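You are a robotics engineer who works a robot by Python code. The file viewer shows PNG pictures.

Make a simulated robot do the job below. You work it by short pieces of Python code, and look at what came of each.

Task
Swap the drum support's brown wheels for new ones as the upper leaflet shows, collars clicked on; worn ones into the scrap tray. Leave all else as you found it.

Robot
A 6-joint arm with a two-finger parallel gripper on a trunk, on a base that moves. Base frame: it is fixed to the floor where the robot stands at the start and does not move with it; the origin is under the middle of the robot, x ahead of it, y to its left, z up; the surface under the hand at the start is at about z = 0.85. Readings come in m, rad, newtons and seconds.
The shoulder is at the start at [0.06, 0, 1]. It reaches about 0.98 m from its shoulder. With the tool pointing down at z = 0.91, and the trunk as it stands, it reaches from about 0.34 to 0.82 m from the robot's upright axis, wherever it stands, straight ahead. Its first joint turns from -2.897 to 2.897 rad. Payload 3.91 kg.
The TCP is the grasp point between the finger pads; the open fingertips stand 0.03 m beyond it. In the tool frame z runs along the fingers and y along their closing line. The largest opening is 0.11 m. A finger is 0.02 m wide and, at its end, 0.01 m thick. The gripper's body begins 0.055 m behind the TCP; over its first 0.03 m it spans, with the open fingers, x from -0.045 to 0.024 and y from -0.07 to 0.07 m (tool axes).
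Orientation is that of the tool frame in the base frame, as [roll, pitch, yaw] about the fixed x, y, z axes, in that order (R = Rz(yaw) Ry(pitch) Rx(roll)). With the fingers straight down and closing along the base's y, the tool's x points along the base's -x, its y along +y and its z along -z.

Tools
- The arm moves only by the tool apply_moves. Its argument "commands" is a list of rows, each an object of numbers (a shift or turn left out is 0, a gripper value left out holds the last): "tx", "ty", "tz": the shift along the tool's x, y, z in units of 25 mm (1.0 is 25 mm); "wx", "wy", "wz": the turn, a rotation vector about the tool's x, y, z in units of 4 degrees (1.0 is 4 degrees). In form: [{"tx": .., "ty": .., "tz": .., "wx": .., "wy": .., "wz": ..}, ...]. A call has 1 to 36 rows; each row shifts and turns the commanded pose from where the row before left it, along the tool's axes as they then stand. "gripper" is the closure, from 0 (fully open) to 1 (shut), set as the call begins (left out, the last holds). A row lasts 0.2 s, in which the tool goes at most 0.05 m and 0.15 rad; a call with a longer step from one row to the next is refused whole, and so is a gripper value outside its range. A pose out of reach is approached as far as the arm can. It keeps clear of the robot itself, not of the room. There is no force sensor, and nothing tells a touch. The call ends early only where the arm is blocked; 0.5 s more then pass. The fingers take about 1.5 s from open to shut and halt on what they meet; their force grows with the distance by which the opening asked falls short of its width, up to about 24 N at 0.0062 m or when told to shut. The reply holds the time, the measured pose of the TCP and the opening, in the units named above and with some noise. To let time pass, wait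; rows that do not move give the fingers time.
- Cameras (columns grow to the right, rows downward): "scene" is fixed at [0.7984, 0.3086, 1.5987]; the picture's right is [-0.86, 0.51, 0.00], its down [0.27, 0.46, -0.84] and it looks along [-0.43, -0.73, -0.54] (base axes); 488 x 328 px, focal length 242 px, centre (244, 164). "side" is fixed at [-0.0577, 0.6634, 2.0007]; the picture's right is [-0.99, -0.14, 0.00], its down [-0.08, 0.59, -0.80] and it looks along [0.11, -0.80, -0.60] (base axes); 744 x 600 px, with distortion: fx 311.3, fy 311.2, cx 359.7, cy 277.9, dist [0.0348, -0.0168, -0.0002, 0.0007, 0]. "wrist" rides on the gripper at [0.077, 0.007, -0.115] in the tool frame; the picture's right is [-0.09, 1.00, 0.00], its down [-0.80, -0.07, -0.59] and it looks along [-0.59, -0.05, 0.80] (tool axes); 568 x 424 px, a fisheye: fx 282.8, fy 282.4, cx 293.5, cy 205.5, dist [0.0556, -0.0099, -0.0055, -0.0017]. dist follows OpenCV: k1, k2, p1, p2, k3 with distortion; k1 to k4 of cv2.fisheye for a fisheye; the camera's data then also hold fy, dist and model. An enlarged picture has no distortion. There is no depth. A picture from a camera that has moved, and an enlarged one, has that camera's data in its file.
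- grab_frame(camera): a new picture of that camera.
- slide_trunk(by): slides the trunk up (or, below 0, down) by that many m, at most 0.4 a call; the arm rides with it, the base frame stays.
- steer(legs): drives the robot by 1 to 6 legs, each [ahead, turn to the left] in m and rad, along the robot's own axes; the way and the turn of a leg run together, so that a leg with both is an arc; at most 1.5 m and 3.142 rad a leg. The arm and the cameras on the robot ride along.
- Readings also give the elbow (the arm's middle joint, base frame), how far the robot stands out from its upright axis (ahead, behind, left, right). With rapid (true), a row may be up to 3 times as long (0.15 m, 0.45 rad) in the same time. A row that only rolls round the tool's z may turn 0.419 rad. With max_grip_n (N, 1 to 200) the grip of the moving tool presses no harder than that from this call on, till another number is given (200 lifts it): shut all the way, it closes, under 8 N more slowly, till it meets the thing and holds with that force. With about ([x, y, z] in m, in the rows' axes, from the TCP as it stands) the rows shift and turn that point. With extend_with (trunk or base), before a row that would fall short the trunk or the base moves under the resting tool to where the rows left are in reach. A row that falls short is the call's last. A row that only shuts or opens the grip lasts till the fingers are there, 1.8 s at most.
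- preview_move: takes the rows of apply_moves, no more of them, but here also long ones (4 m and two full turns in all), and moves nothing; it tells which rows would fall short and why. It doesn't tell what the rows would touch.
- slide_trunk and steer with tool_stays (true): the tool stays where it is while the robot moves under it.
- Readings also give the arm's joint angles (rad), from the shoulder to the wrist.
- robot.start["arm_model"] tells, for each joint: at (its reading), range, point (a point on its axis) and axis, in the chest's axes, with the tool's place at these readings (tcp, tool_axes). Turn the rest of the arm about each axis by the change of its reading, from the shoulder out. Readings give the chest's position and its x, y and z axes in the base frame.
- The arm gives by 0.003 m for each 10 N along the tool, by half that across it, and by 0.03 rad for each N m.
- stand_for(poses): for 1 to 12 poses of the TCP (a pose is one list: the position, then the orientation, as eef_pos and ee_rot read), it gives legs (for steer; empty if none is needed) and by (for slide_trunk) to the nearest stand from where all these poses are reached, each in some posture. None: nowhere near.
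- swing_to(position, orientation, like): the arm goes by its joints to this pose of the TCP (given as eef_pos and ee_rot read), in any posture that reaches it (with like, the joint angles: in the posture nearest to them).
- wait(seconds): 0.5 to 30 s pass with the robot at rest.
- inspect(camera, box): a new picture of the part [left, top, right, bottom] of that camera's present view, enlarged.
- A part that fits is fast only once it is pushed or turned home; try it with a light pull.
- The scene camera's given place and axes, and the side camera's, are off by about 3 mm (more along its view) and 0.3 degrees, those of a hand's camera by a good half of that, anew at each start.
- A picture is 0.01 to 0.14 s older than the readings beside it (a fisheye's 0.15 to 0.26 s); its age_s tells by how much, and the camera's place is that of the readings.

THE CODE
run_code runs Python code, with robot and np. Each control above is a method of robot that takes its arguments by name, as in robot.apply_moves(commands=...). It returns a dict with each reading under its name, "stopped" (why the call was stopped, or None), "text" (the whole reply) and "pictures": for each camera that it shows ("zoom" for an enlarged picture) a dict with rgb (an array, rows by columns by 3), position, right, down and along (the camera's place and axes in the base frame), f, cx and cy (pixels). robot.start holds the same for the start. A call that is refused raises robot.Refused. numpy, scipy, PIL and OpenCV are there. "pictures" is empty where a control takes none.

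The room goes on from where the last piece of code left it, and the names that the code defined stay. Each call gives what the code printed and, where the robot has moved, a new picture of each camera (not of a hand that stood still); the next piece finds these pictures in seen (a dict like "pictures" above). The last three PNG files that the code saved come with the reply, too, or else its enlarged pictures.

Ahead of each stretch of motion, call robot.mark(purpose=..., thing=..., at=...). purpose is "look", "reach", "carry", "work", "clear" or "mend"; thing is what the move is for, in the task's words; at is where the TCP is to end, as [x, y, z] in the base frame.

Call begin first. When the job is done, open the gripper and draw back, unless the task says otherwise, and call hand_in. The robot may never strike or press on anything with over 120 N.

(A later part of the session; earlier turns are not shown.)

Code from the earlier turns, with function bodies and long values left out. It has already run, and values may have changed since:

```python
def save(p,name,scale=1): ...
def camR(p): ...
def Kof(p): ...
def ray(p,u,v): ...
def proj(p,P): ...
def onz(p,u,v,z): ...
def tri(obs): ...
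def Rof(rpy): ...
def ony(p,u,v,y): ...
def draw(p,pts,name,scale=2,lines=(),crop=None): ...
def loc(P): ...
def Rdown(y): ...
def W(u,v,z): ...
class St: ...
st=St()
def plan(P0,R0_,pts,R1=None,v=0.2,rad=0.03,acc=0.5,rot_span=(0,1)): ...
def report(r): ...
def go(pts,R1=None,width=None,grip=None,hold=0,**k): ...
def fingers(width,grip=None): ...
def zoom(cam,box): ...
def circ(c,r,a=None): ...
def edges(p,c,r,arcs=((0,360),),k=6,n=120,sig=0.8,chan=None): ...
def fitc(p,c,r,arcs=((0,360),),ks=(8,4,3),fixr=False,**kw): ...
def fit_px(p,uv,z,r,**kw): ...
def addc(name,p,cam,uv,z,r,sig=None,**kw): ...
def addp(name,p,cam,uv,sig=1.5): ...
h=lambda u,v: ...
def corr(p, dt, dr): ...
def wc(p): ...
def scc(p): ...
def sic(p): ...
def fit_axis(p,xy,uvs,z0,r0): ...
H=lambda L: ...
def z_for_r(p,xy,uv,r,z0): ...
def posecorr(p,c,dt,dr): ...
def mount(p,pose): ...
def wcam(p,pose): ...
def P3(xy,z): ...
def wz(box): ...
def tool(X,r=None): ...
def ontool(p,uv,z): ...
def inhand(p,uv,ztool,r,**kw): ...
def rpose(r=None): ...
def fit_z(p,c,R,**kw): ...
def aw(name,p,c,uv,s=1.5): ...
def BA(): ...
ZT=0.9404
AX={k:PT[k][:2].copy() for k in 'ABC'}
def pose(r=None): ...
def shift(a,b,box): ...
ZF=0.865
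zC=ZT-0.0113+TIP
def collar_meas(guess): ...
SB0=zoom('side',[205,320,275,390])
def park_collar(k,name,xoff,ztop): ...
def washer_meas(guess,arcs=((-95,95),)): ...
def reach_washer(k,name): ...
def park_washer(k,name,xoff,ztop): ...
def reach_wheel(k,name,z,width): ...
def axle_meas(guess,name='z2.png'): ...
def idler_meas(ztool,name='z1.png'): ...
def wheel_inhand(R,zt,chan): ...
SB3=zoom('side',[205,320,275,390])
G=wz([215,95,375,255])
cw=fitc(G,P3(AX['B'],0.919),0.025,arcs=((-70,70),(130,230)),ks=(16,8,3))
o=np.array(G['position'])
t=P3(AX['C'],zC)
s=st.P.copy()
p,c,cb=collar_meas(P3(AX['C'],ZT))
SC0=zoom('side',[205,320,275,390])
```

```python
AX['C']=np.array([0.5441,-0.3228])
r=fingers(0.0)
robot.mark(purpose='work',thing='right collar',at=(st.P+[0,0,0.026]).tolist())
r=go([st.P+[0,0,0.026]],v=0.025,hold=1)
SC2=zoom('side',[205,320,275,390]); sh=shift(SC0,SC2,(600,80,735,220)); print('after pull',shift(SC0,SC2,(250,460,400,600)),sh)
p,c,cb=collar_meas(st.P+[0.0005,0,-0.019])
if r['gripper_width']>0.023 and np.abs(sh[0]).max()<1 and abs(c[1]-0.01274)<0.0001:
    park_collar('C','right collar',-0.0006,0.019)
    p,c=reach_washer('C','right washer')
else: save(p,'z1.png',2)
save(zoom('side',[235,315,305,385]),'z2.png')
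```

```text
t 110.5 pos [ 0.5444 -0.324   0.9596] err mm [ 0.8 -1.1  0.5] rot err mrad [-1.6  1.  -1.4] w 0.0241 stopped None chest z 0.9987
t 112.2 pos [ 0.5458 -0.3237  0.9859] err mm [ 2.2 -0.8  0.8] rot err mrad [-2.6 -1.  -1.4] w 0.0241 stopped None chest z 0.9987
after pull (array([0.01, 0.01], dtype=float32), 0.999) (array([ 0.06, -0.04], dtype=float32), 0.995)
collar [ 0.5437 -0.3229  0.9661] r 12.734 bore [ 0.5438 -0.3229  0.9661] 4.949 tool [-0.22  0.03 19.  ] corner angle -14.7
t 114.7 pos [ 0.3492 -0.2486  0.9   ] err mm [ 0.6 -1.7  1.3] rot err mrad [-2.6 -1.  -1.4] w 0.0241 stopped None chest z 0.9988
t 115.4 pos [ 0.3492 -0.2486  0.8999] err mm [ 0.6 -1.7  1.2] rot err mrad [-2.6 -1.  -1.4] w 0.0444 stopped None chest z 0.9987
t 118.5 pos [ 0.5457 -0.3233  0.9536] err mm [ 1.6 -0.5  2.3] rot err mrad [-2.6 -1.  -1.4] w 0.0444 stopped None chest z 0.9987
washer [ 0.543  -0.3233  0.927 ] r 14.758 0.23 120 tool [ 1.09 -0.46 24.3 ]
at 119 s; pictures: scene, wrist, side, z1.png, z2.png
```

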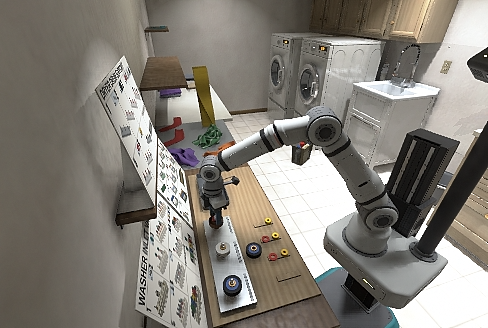

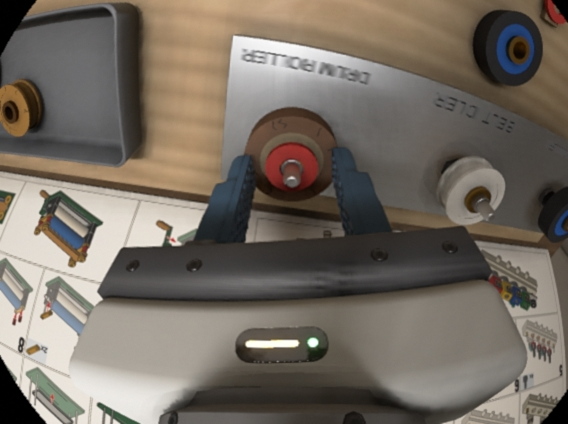

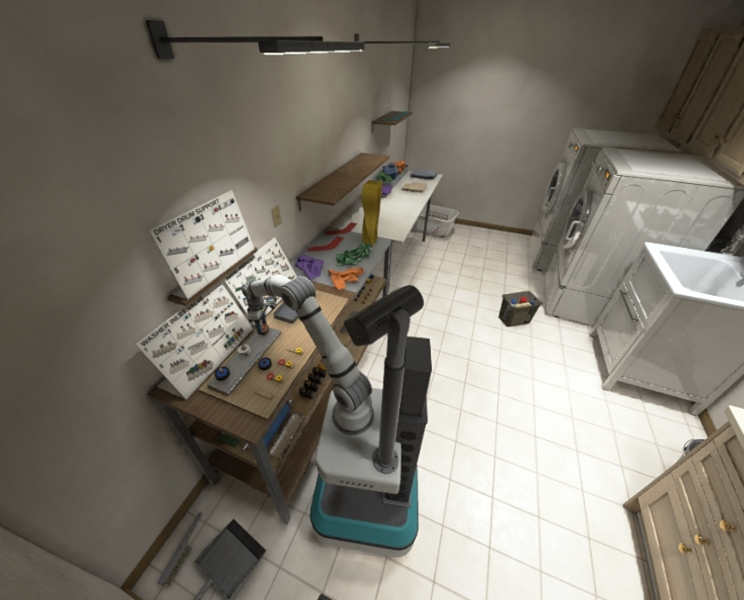

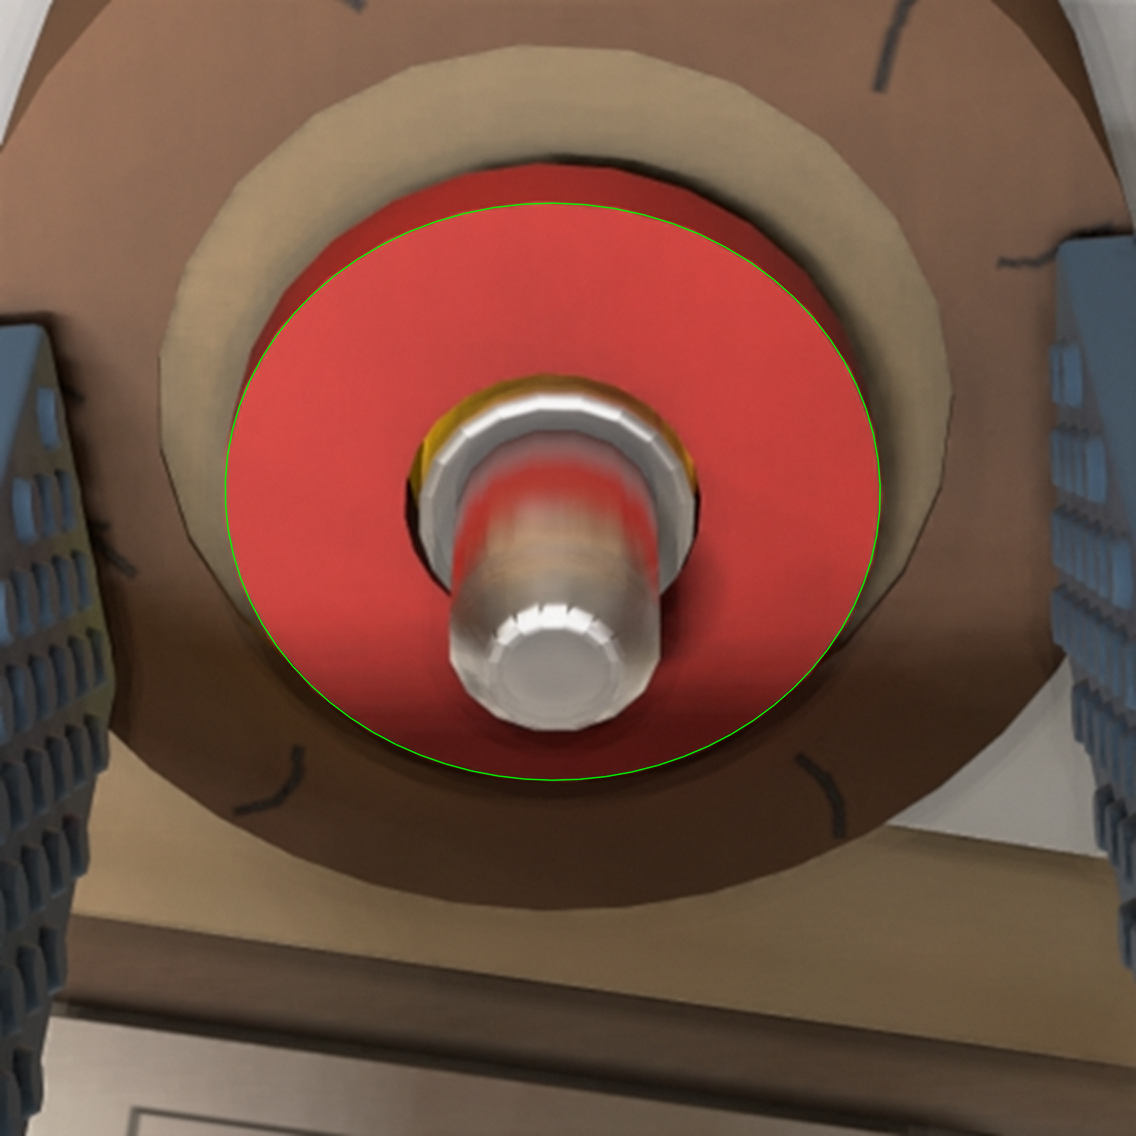

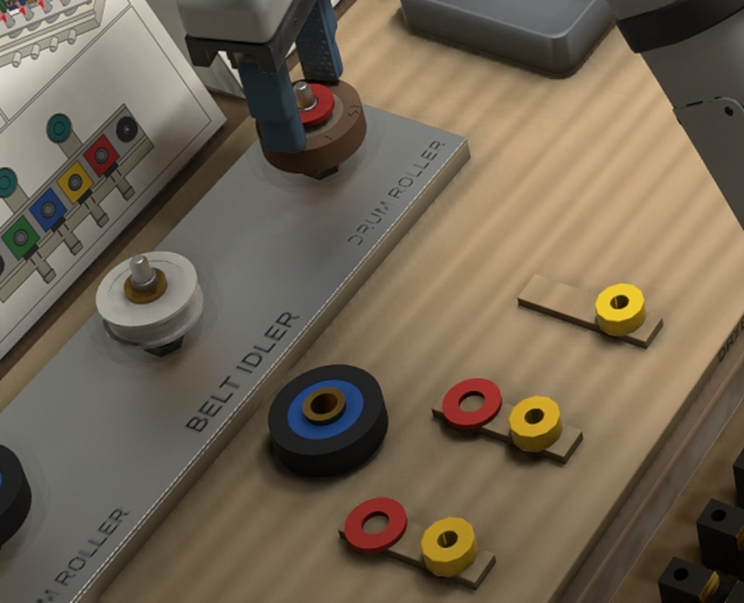

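```python
r=go([st.P+[-0.0002,-0.0003,-0.0014]],width=0.037,v=0.02,hold=2)
p,c=washer_meas(P3(AX['C'],st.P[2]-0.0243)); o=np.array(p['position']); X=tool(o+(c[0]-o)*0.014925/c[1]); print(X*1e3)
assert 0.0225<X[2]<0.0256 and abs(X[1])<0.0008
park_washer('C','right washer',X[0],X[2]-0.0003)
AX['C']=np.array([0.5440,-0.3230])
reach_wheel('C','worn right wheel',0.9315,0.072)
p,c=axle_meas(AX['C'])
G=wz([215,95,375,255]); cw=fitc(G,P3(AX['C'],0.919),0.0285,arcs=((-45,35),(100,250)),ks=(12,6,3)); o=np.array(G['position']); print(cw,tool(cw[0])*1e3,tool(o+(cw[0]-o)*0.02859/cw[1])*1e3)
draw(G,[],'z1.png',2,[circ(*cw[:2])]); save(zoom('side',[235,315,305,385]),'z3.png')
```

```text
t 119.2 pos [ 0.5447 -0.3233  0.9526] err mm [ 0.8 -0.2  2.7] rot err mrad [-2.6 -1.  -1.4] w 0.0375 stopped None chest z 0.9987
washer [ 0.5438 -0.3228  0.9256] r 14.871 0.23 120 tool [ 0.1   0.33 24.3 ]
[-0.1842  0.3    24.801 ]
t 120.0 pos [ 0.5448 -0.3232  0.9524] err mm [ 0.9 -0.1  2.5] rot err mrad [-2.6  1.  -1.4] w 0.0282 stopped None chest z 0.9987
t 122.8 pos [ 0.3899 -0.2583  0.8973] err mm [ 2.2 -1.3  1.1] rot err mrad [-2.6  1.  -1.4] w 0.0282 stopped None chest z 0.9988
t 123.3 pos [ 0.3899 -0.2582  0.8972] err mm [ 2.2 -1.2  1. ] rot err mrad [-2.6  1.  -1.4] w 0.0443 stopped None chest z 0.9987
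t 126.4 pos [ 0.545  -0.3229  0.9324] err mm [1.  0.1 0.9] rot err mrad [-2.6  1.  -1.4] w 0.0723 stopped None chest z 0.9987
axle tip [ 0.544  -0.3236  0.9409] 2.8 0.27 tool [-0.01 -0.61 -9.4 ]
(array([ 0.5438, -0.3236,  0.919 ]), np.float64(0.028212401484014035), 0.13586369198418352, 74) [ 0.156  -0.6099 12.5   ] [-0.8853 -0.7187 14.1873]
at 126 s; pictures: scene, wrist, side, z2.png, z1.png, z3.png
```

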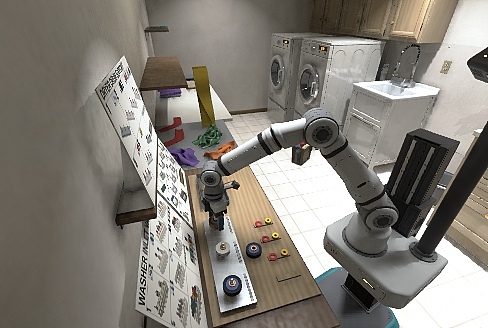

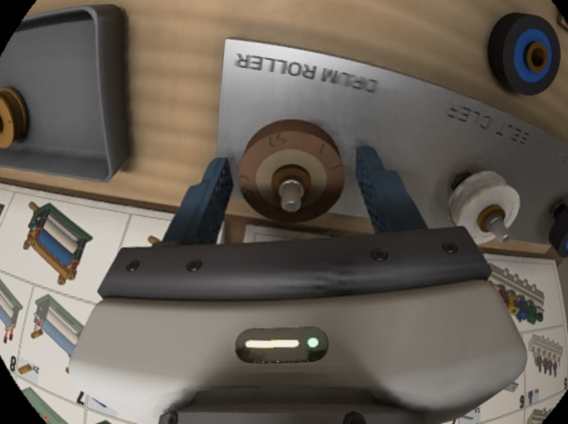

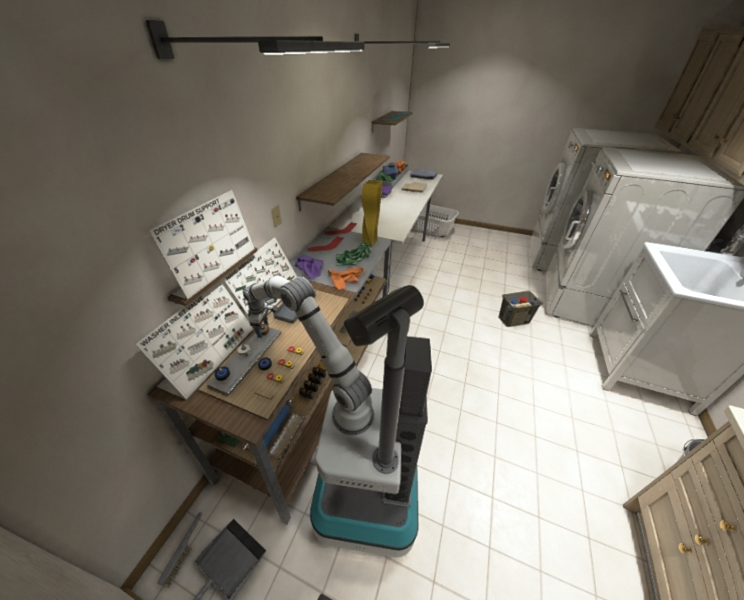

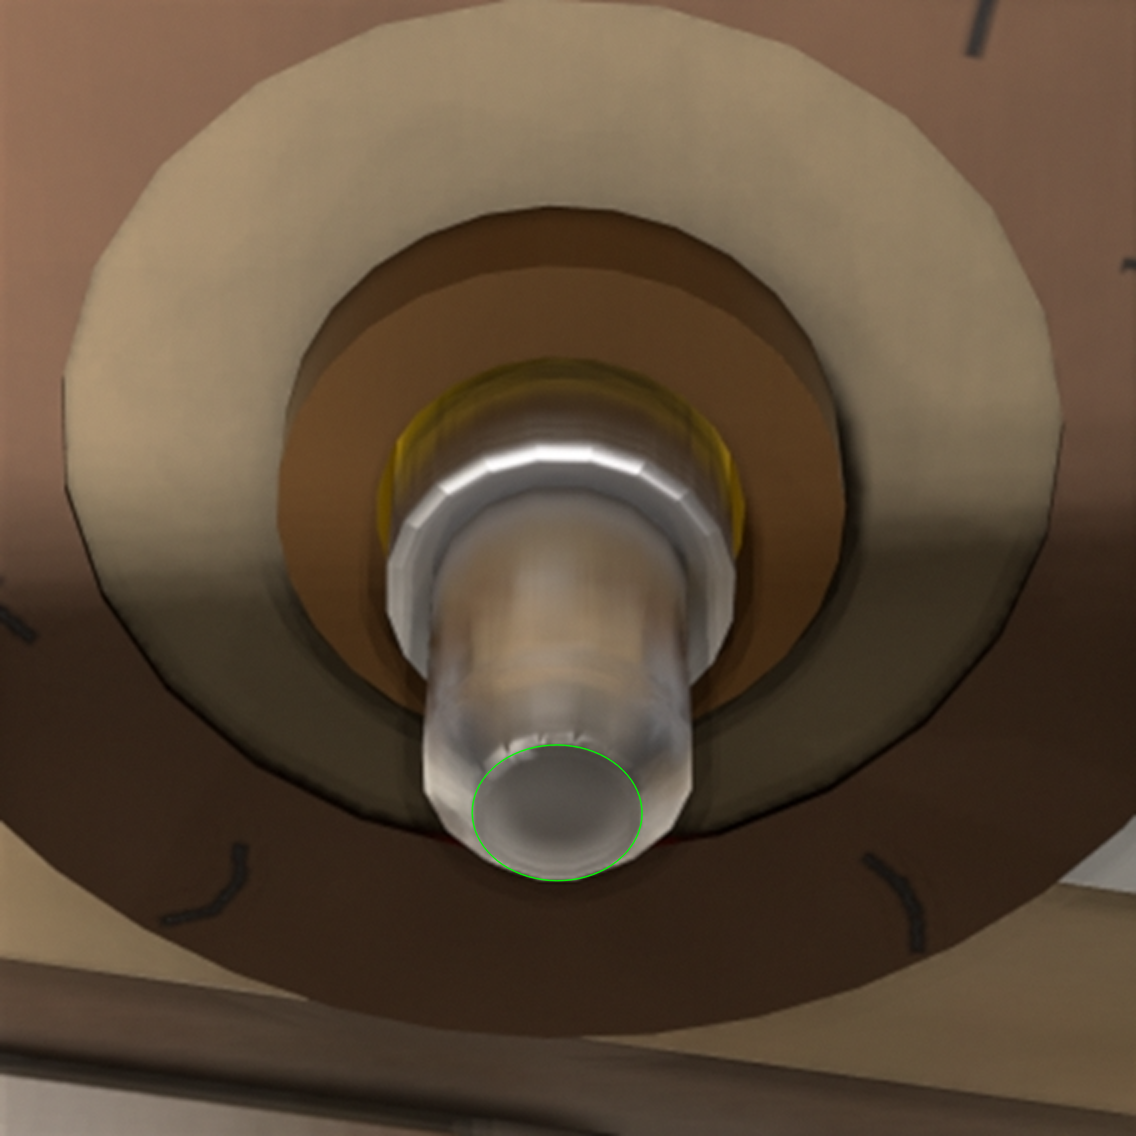

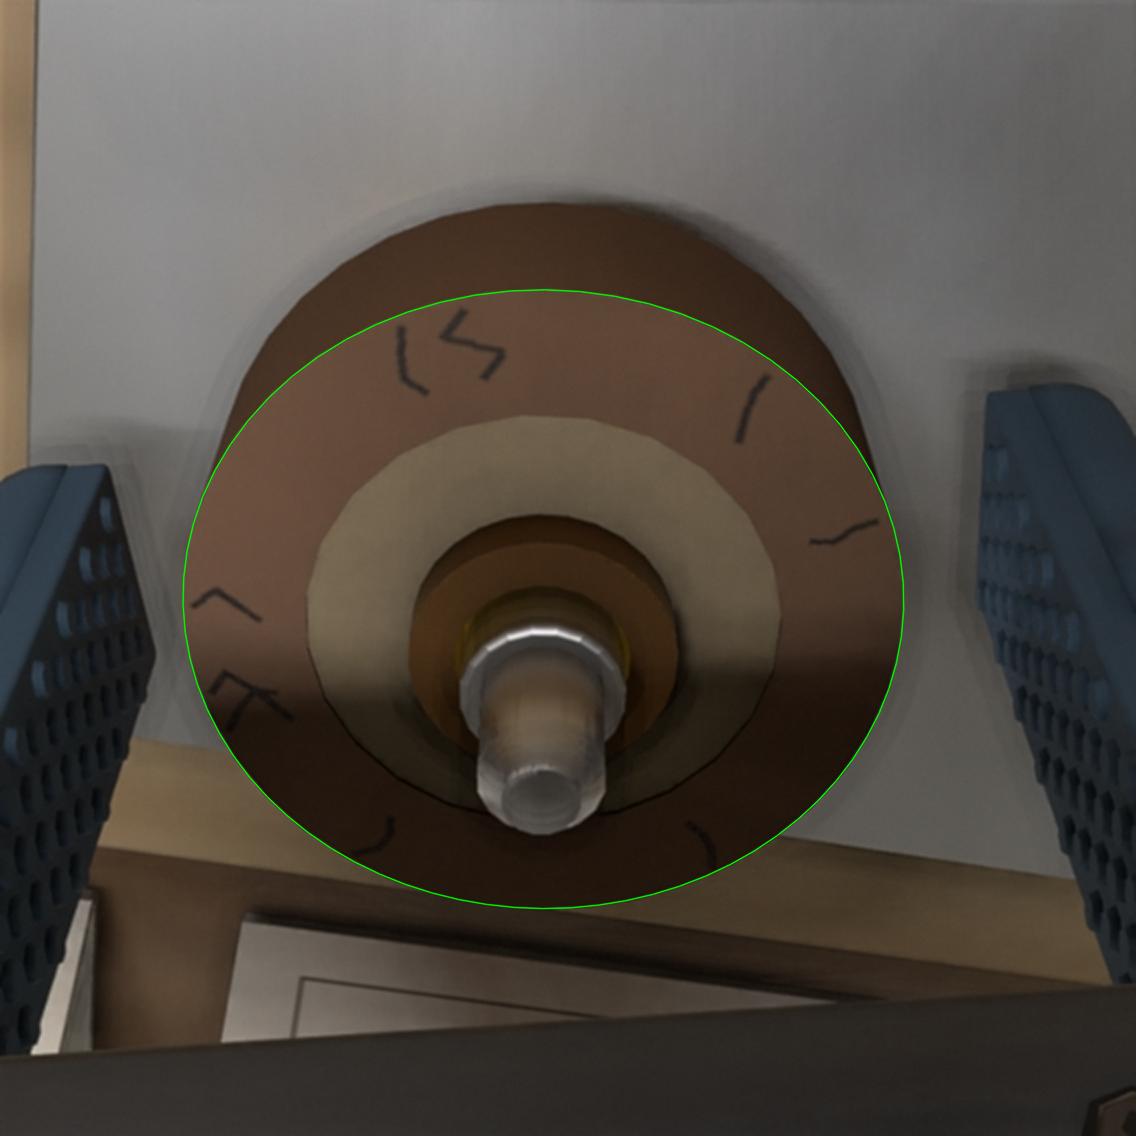

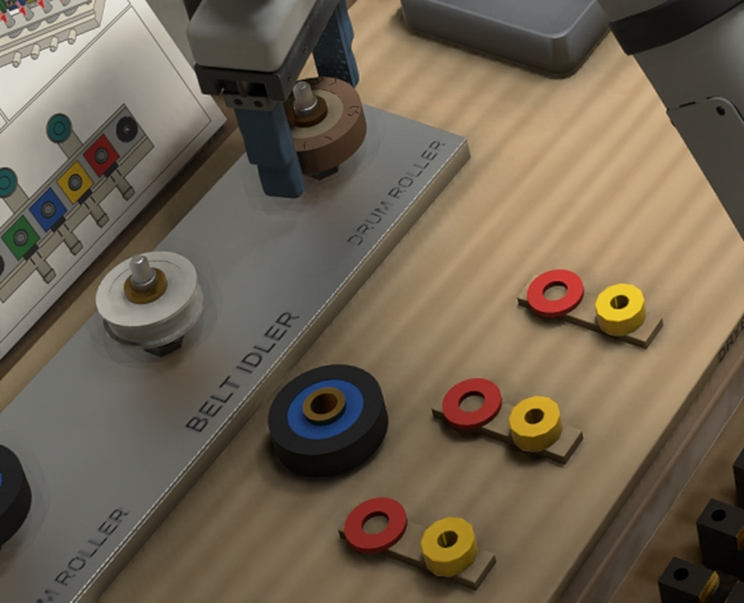

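```python
r=go([st.P+[0.0005,-0.0003,-0.001]],width=0.064,v=0.02,hold=2)
p,c=axle_meas(AX['C'])
if abs(tool(c[0])[1])<0.00055:
    r=fingers(0.0); assert 0.053<r['gripper_width']<0.059
    robot.mark(purpose='carry',thing='worn right wheel',at=W(-0.043,-0.318,0.901).tolist())
    r=go([st.P+[0,0,0.056]],v=0.03)
    G=wz([215,95,375,255]); cw=fitc(G,st.P-[0,0,0.0132],0.0285,arcs=((-45,35),(100,250)),ks=(12,6,3)); o=np.array(G['position']); X=tool(o+(cw[0]-o)*0.02859/cw[1]); print(cw,X*1e3)
    draw(G,[],'z1.png',2,[circ(*cw[:2])])
    SC2=zoom('side',[205,320,275,390]); save(SC2,'z3.png'); print(shift(SC0,SC2,(250,460,400,600)),shift(SC0,SC2,(620,80,735,220)))
```

```text
t 127.3 pos [ 0.5461 -0.3228  0.9314] err mm [1.6 0.5 0.9] rot err mrad [-2.6  1.  -1.4] w 0.0644 stopped None chest z 0.9988
axle tip [ 0.5437 -0.3233  0.9409] 2.81 0.26 tool [  0.8   -0.02 -10.4 ]
t 128.7 pos [ 0.5465 -0.3229  0.9311] err mm [2.  0.4 0.6] rot err mrad [-2.6  1.  -1.4] w 0.0559 stopped None chest z 0.9987
t 131.2 pos [ 0.5445 -0.3239  0.9876] err mm [ 0.  -0.6  1.1] rot err mrad [-2.6  1.  -1.4] w 0.0 stopped None chest z 0.9987
(array([ 0.5447, -0.3232,  0.9733]), np.float64(0.028874530126841366), 0.7774088808750219, 27) [ 0.5252  0.1309 11.9508]
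(array([0.  , 0.02], dtype=float32), 0.999) (array([ 0.01, -0.02], dtype=float32), 0.995)
at 131 s; pictures: scene, wrist, side, z2.png, z1.png, z3.png
```

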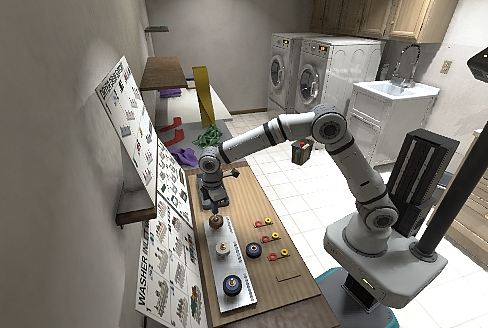

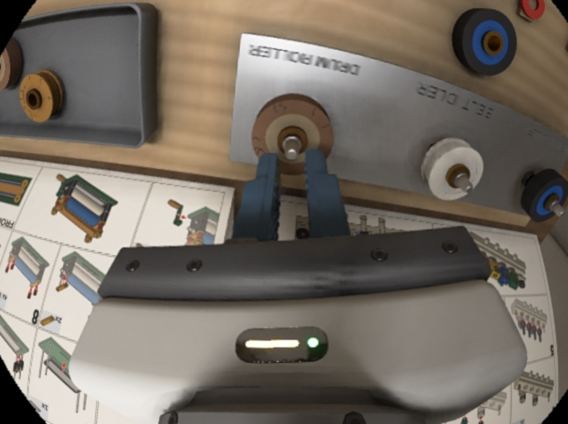

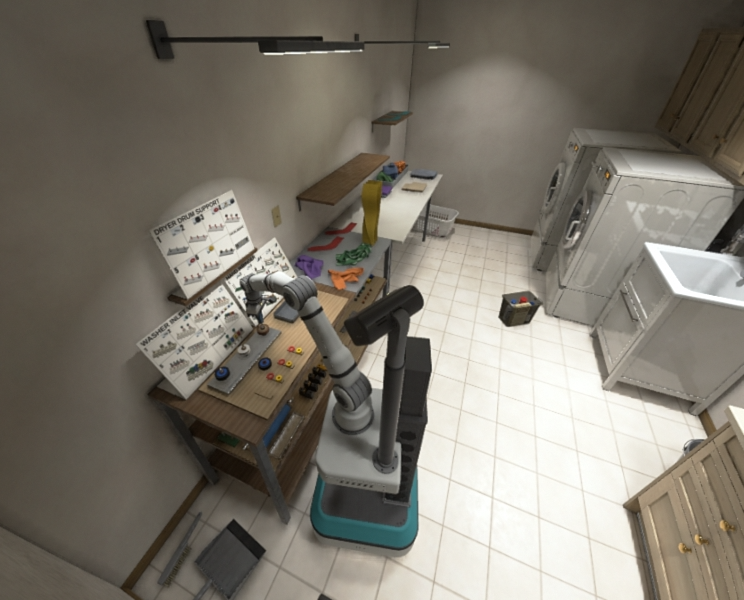

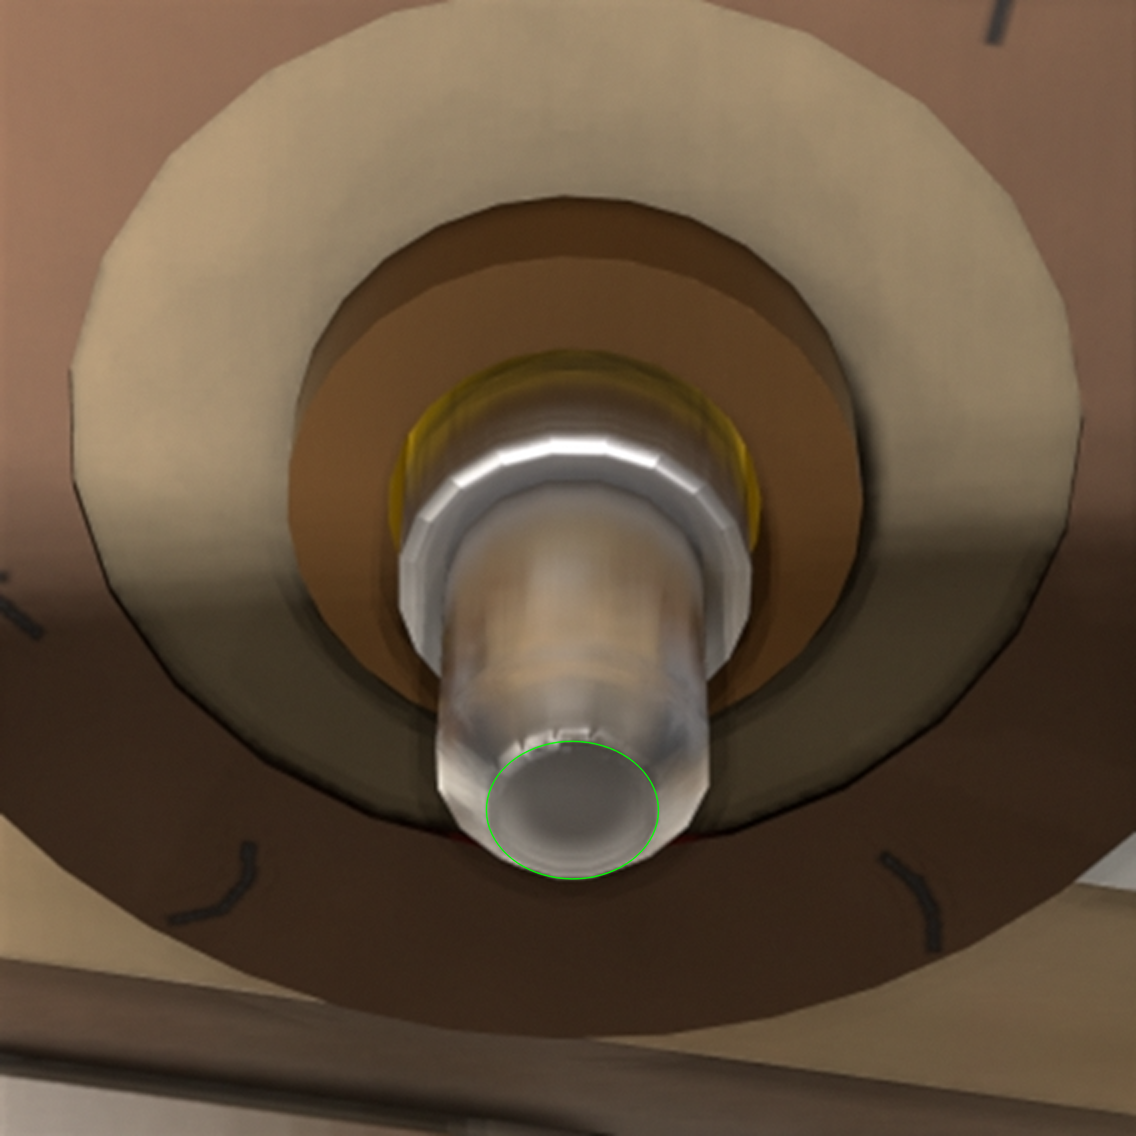

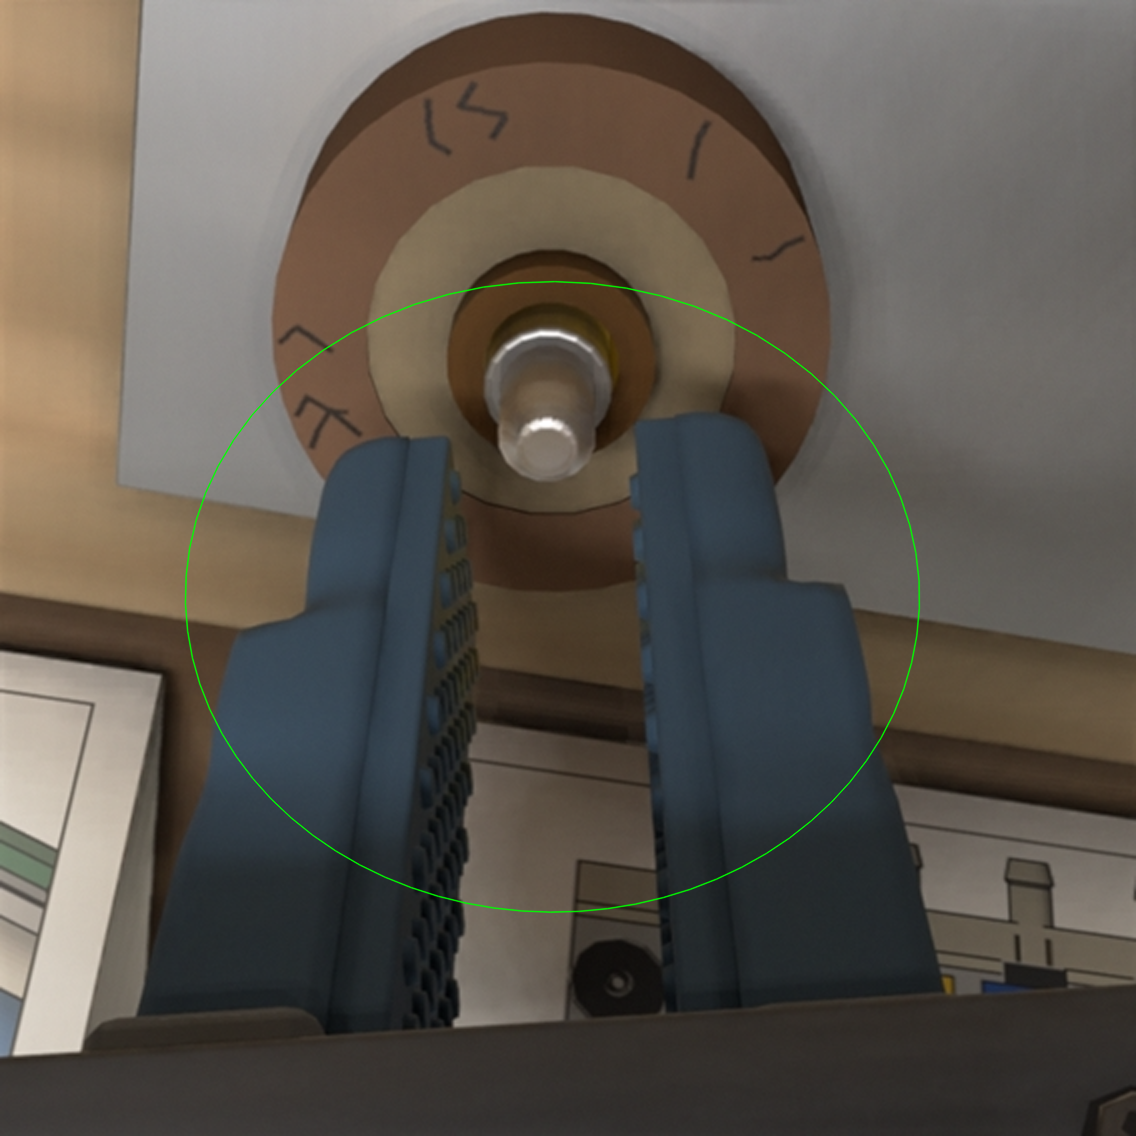

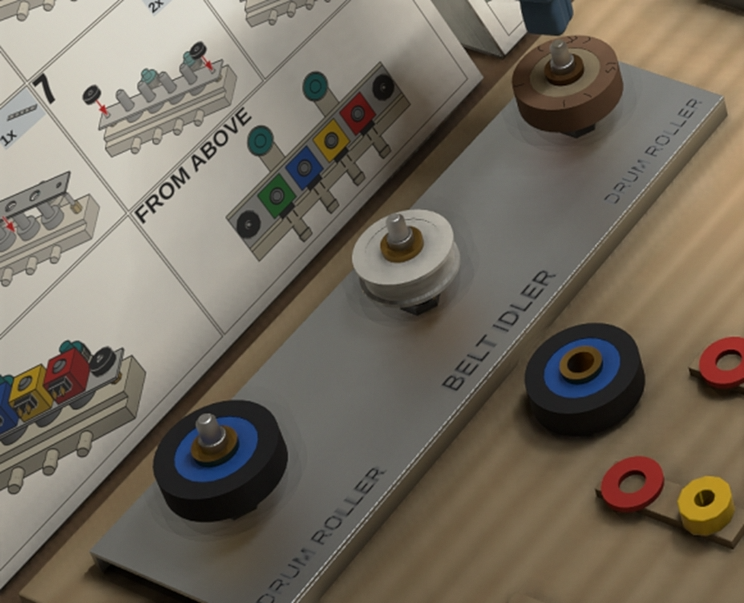

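```python
def scaled(p,c,R): o=np.array(p['position']); return o+(c[0]-o)*R/c[1]
G=wz([235,85,350,200]); cw=fitc(G,P3(AX['C'],0.919),0.0283,arcs=((70,290),),ks=(25,12,6,3)); X=scaled(G,cw,0.02859); print(cw,X,tool(X)*1e3)
ct=fitc(G,P3(X,X[2]+0.0219),0.0028,ks=(10,5,3,2)); print(ct,tool(ct[0])*1e3)
draw(G,[],'z1.png',2,[circ(*cw[:2]),circ(*ct[:2])])
print(st.P)
```

```text
(array([ 0.5444, -0.3235,  0.919 ]), np.float64(0.028474329427596628), 0.14401772921201322, 71) [ 0.5448 -0.3235  0.9183] [-0.2494 -0.2438 68.2356]
(array([ 0.5454, -0.3239,  0.9402]), np.float64(0.002986542305082141), 0.5252744989304814, 67) [-0.9414 -0.6258 46.3356]
[ 0.5445 -0.3233  0.9865]
at 131 s; pictures: z1.png
```

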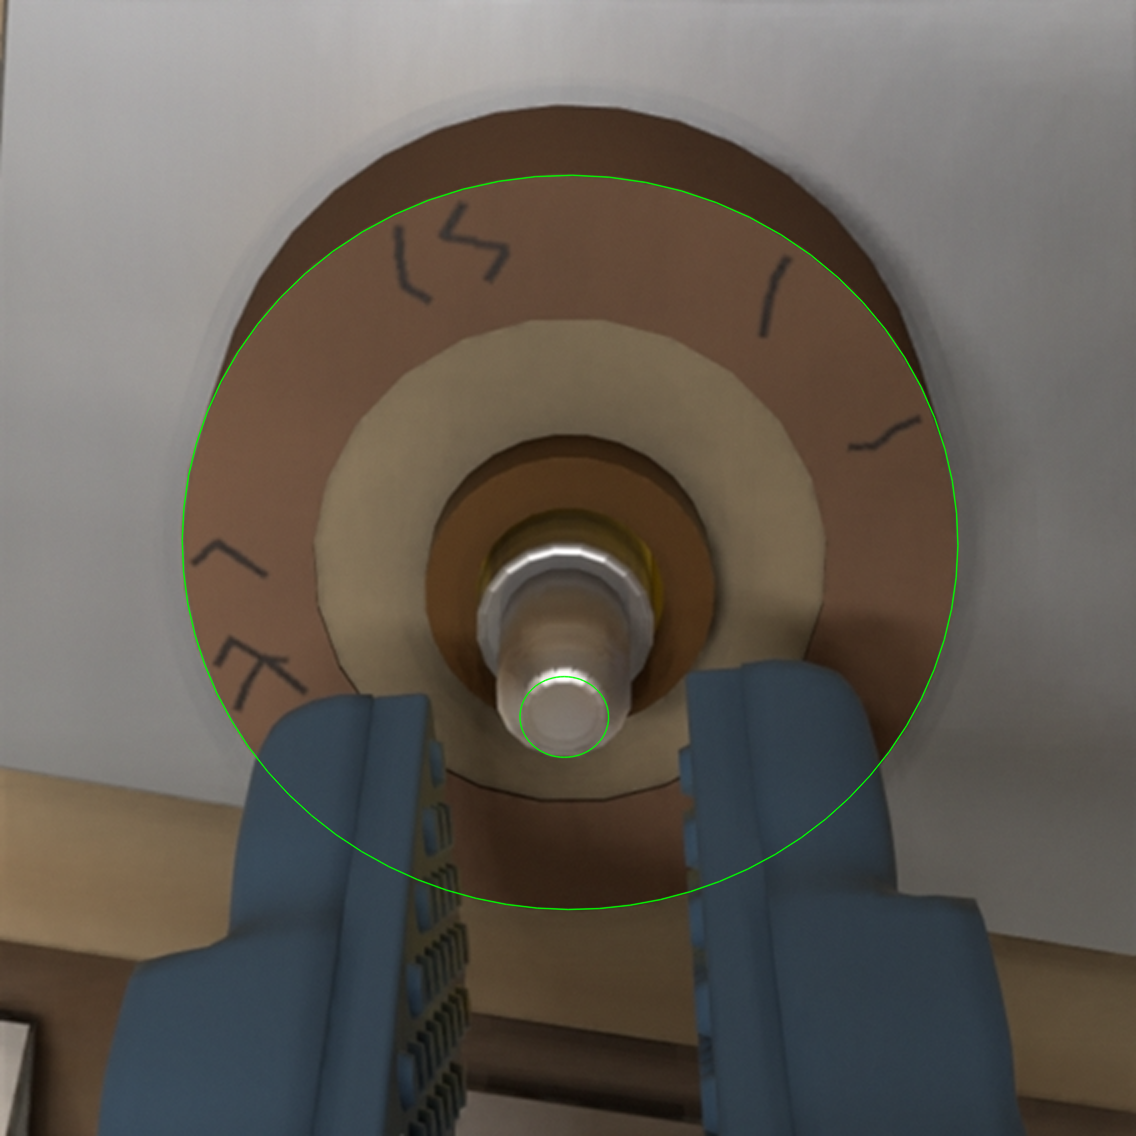

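```python
t=np.array([0.5446,-0.3236,0.9300])
robot.mark(purpose='mend',thing='worn right wheel',at=t.tolist())
r=fingers(0.066)
r=go([t+[0,0,0.01],t],v=[0.08,0.04],rad=0.002,hold=3)
p,c=axle_meas(AX['C'])
G=wz([215,95,375,255]); cw=fitc(G,P3(AX['C'],0.919),0.0285,arcs=((-45,35),(100,250)),ks=(12,6,3)); X=scaled(G,cw,0.02859); print('wheel',tool(X)*1e3)
ct=fitc(p,P3(c[0],X[2]+0.0219),0.0028,ks=(8,5,3,2)); print('axle',tool(ct[0])*1e3,ct[1])
```

```text
t 132.3 pos [ 0.5449 -0.3239  0.9876] err mm [ 0.4 -0.6  1.1] rot err mrad [-2.6  3.  -1.4] w 0.0659 stopped None chest z 0.9987
t 134.0 pos [ 0.5448 -0.3246  0.9298] err mm [ 0.2 -1.  -0.2] rot err mrad [-2.6  3.  -1.4] w 0.0659 stopped None chest z 0.9987
axle tip [ 0.5443 -0.3235  0.9409] 2.81 0.29 tool [  0.3    0.15 -10.9 ]
wheel [-0.2419  0.403  12.2498]
axle [ 0.2382  0.1469 -9.6502] 0.002514374426719898
at 134 s; pictures: scene, wrist, side, z2.png
```

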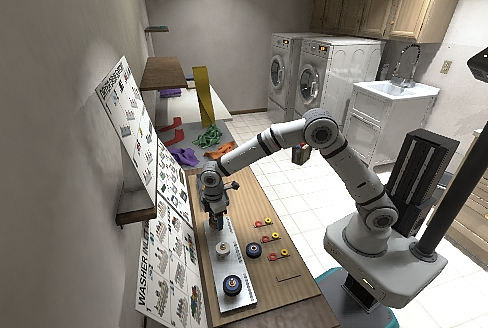

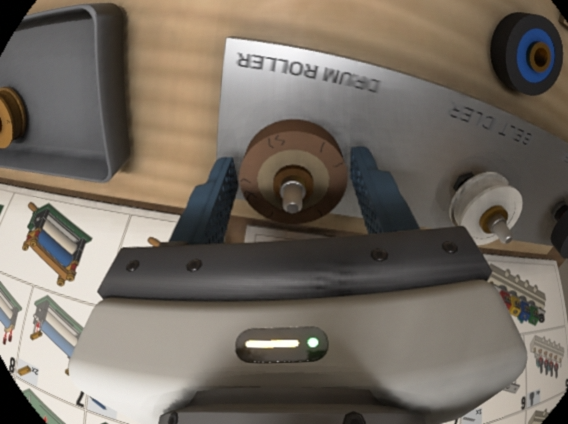

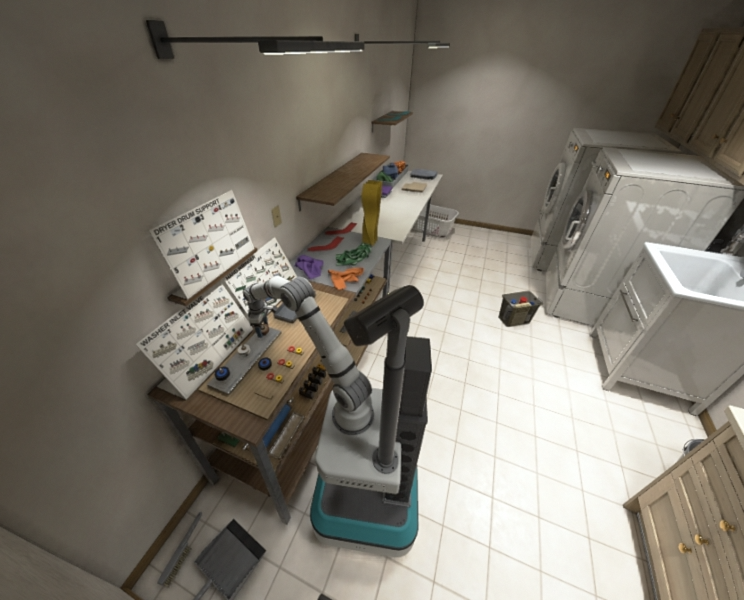

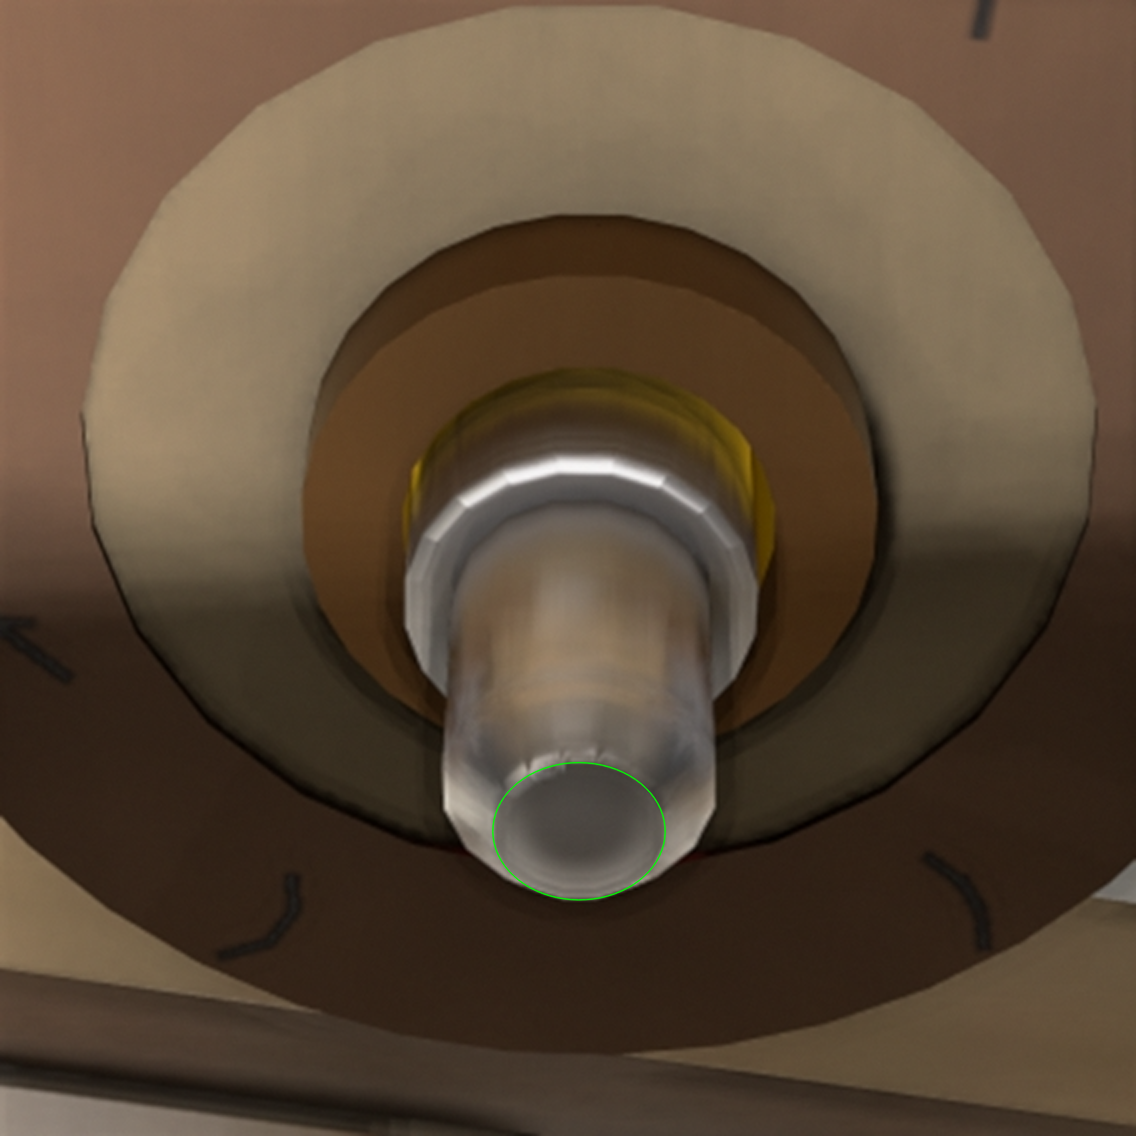

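```python
r=fingers(0.0); assert 0.053<r['gripper_width']<0.059
robot.mark(purpose='carry',thing='worn right wheel',at=W(-0.043,-0.318,0.901).tolist())
r=go([st.P+[0,0,0.014]],v=0.02,hold=3)
G=wz([215,95,375,255]); cw=fitc(G,st.P-[0,0,0.0122],0.0285,arcs=((-45,35),(100,250)),ks=(12,6,3)); X=scaled(G,cw,0.02859); print('wheel',tool(X)*1e3)
p=wz([258,150,328,220]); 
ct=fitc(p,P3(st.P,0.9397),0.0028,ks=(10,5,3,2)); print('axle',tool(ct[0])*1e3,ct[1])
draw(p,[],'z1.png',2,[circ(*ct[:2]),circ(P3(X,X[2]+0.004),0.0067),circ(P3(X,X[2]+0.004),0.0105)])
```

```text
t 135.1 pos [ 0.545  -0.3247  0.9296] err mm [ 0.4 -1.1 -0.4] rot err mrad [-2.6  3.  -1.4] w 0.0554 stopped None chest z 0.9988
t 136.6 pos [ 0.5462 -0.3249  0.9457] err mm [ 1.6 -1.3  1.7] rot err mrad [-2.6  3.  -1.4] w 0.0554 stopped None chest z 0.9988
wheel [-0.2154 -0.069  12.0824]
axle [0.2011 0.1021 4.3   ] 0.0025970214405985404
at 137 s; pictures: scene, wrist, side, z1.png
```

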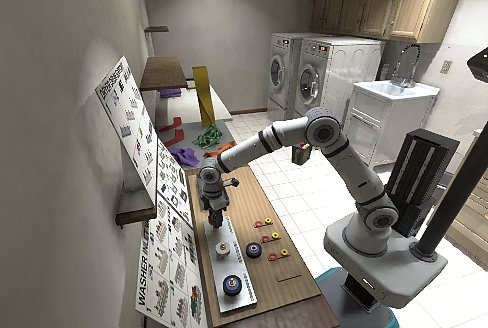

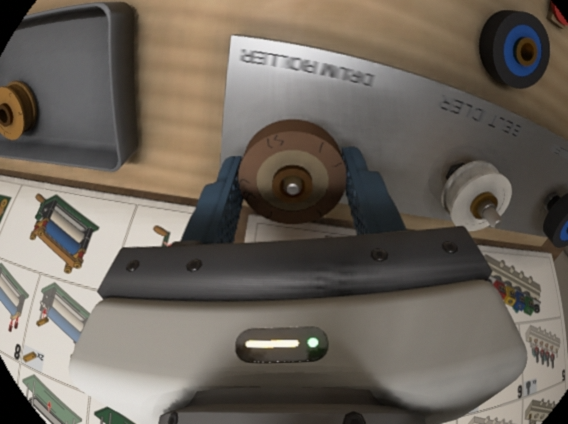

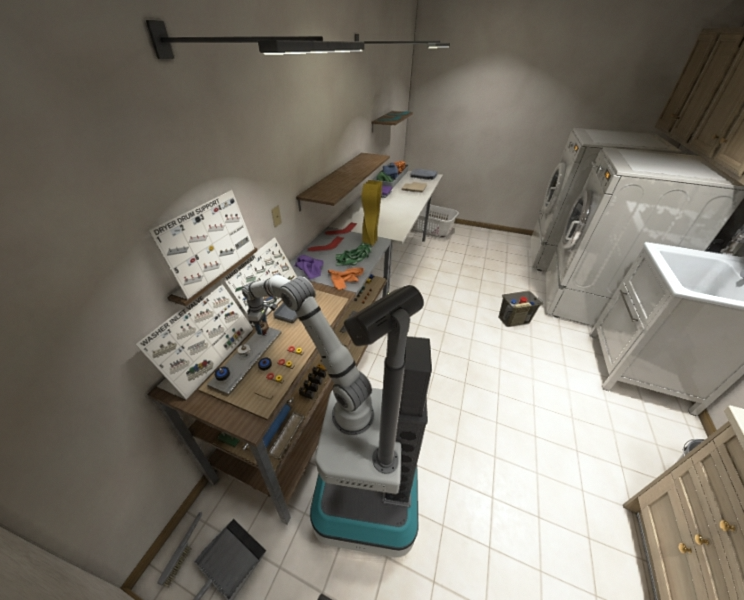

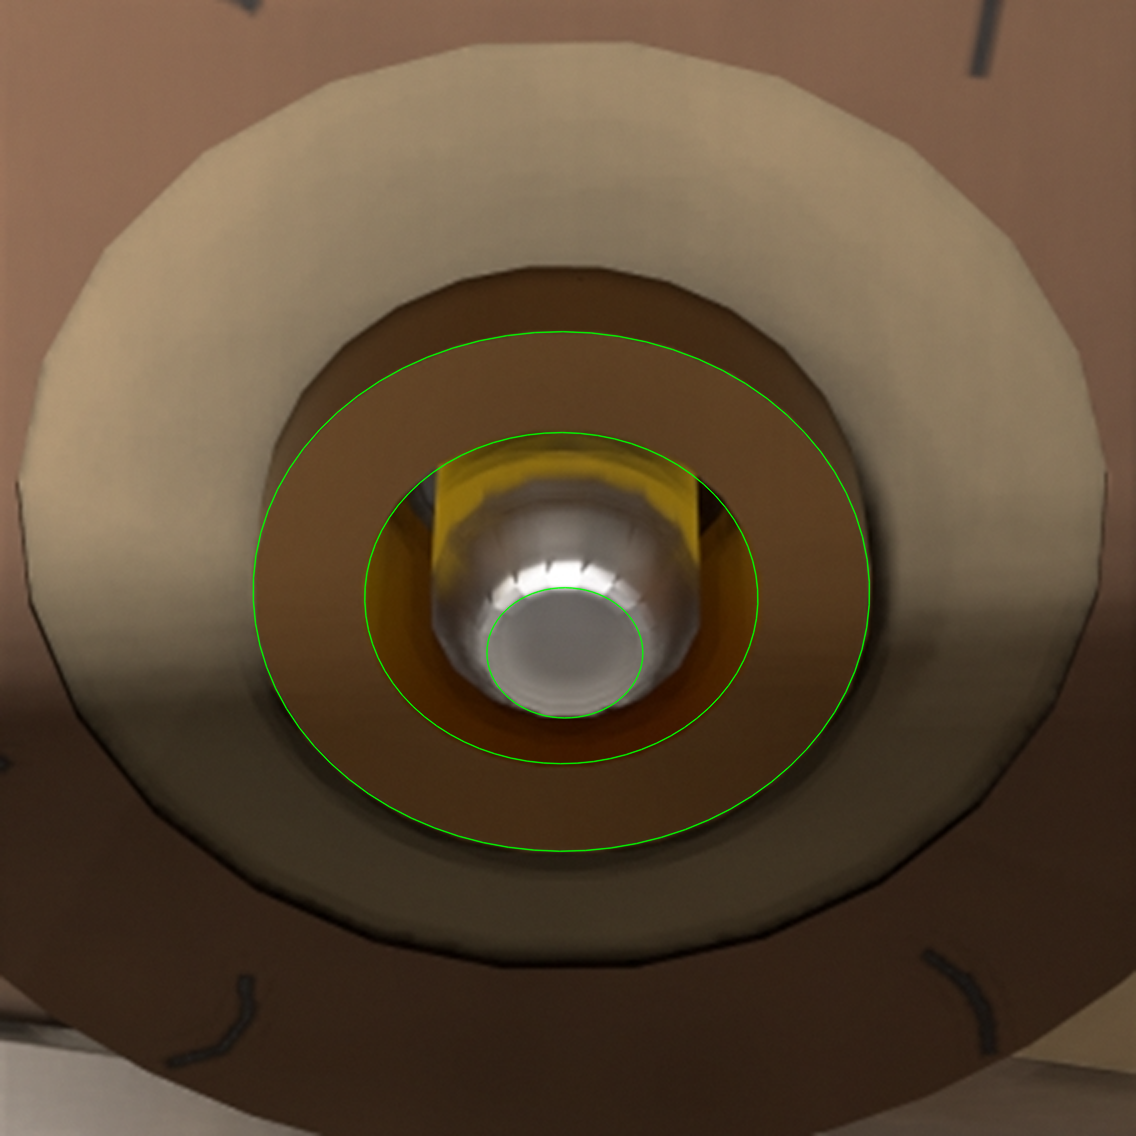

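```python
r=go([st.P+[0,0,0.018]],v=0.02,hold=1)
G=wz([215,95,375,255]); cw=fitc(G,st.P-[0,0,0.0122],0.0285,arcs=((-45,35),(100,250)),ks=(20,12,6,3)); X=scaled(G,cw,0.02859); print('wheel',tool(X)*1e3,cw[2:])
draw(G,[],'z1.png',2,[circ(*cw[:2])])
if abs(tool(X)[2]-0.0121)<0.0006 and cw[2]<0.4 and r['gripper_width']>0.053:
    t=W(-0.043,-0.318,ZF+0.0341-0.0003); s=st.P.copy()
    RT=Rdown(np.radians(-12))
    r=go([s+[0,0,0.014],s+[0,0,0.042],t+[0,0,0.08],t+[0,0,0.008],t],RT,hold=2,v=[0.04,0.1,0.2,0.12,0.03],rad=[0.002,0.018,0.035,0.002],rot_span=(0.2,0.75))
    G=wz([150,60,440,250]); save(G,'z1.png',2); save(zoom('scene',[190,165,245,215]),'z2.png',2)
SC2=zoom('side',[205,320,275,390]); save(SC2,'z3.png'); print(shift(SC0,SC2,(250,460,400,600)),shift(SC0,SC2,(620,80,735,220)))
```

```text
t 138.1 pos [ 0.5453 -0.3237  0.9625] err mm [ 0.7 -0.1  0.5] rot err mrad [-2.6  3.  -1.4] w 0.0554 stopped None chest z 0.9987
wheel [-0.2253 -0.0667 12.1061] (0.13232839250530717, 73)
t 141.6 pos [ 0.4578 -0.4913  0.899 ] err mm [ 1.6 -1.5  0.2] rot err mrad [-1.4  1.3  0.8] w 0.0554 stopped None chest z 0.9987
(array([ 0.18, -0.1 ], dtype=float32), 0.963) (array([-0.03,  0.25], dtype=float32), 0.555)
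at 142 s; pictures: scene, wrist, side, z1.png, z2.png, z3.png
```

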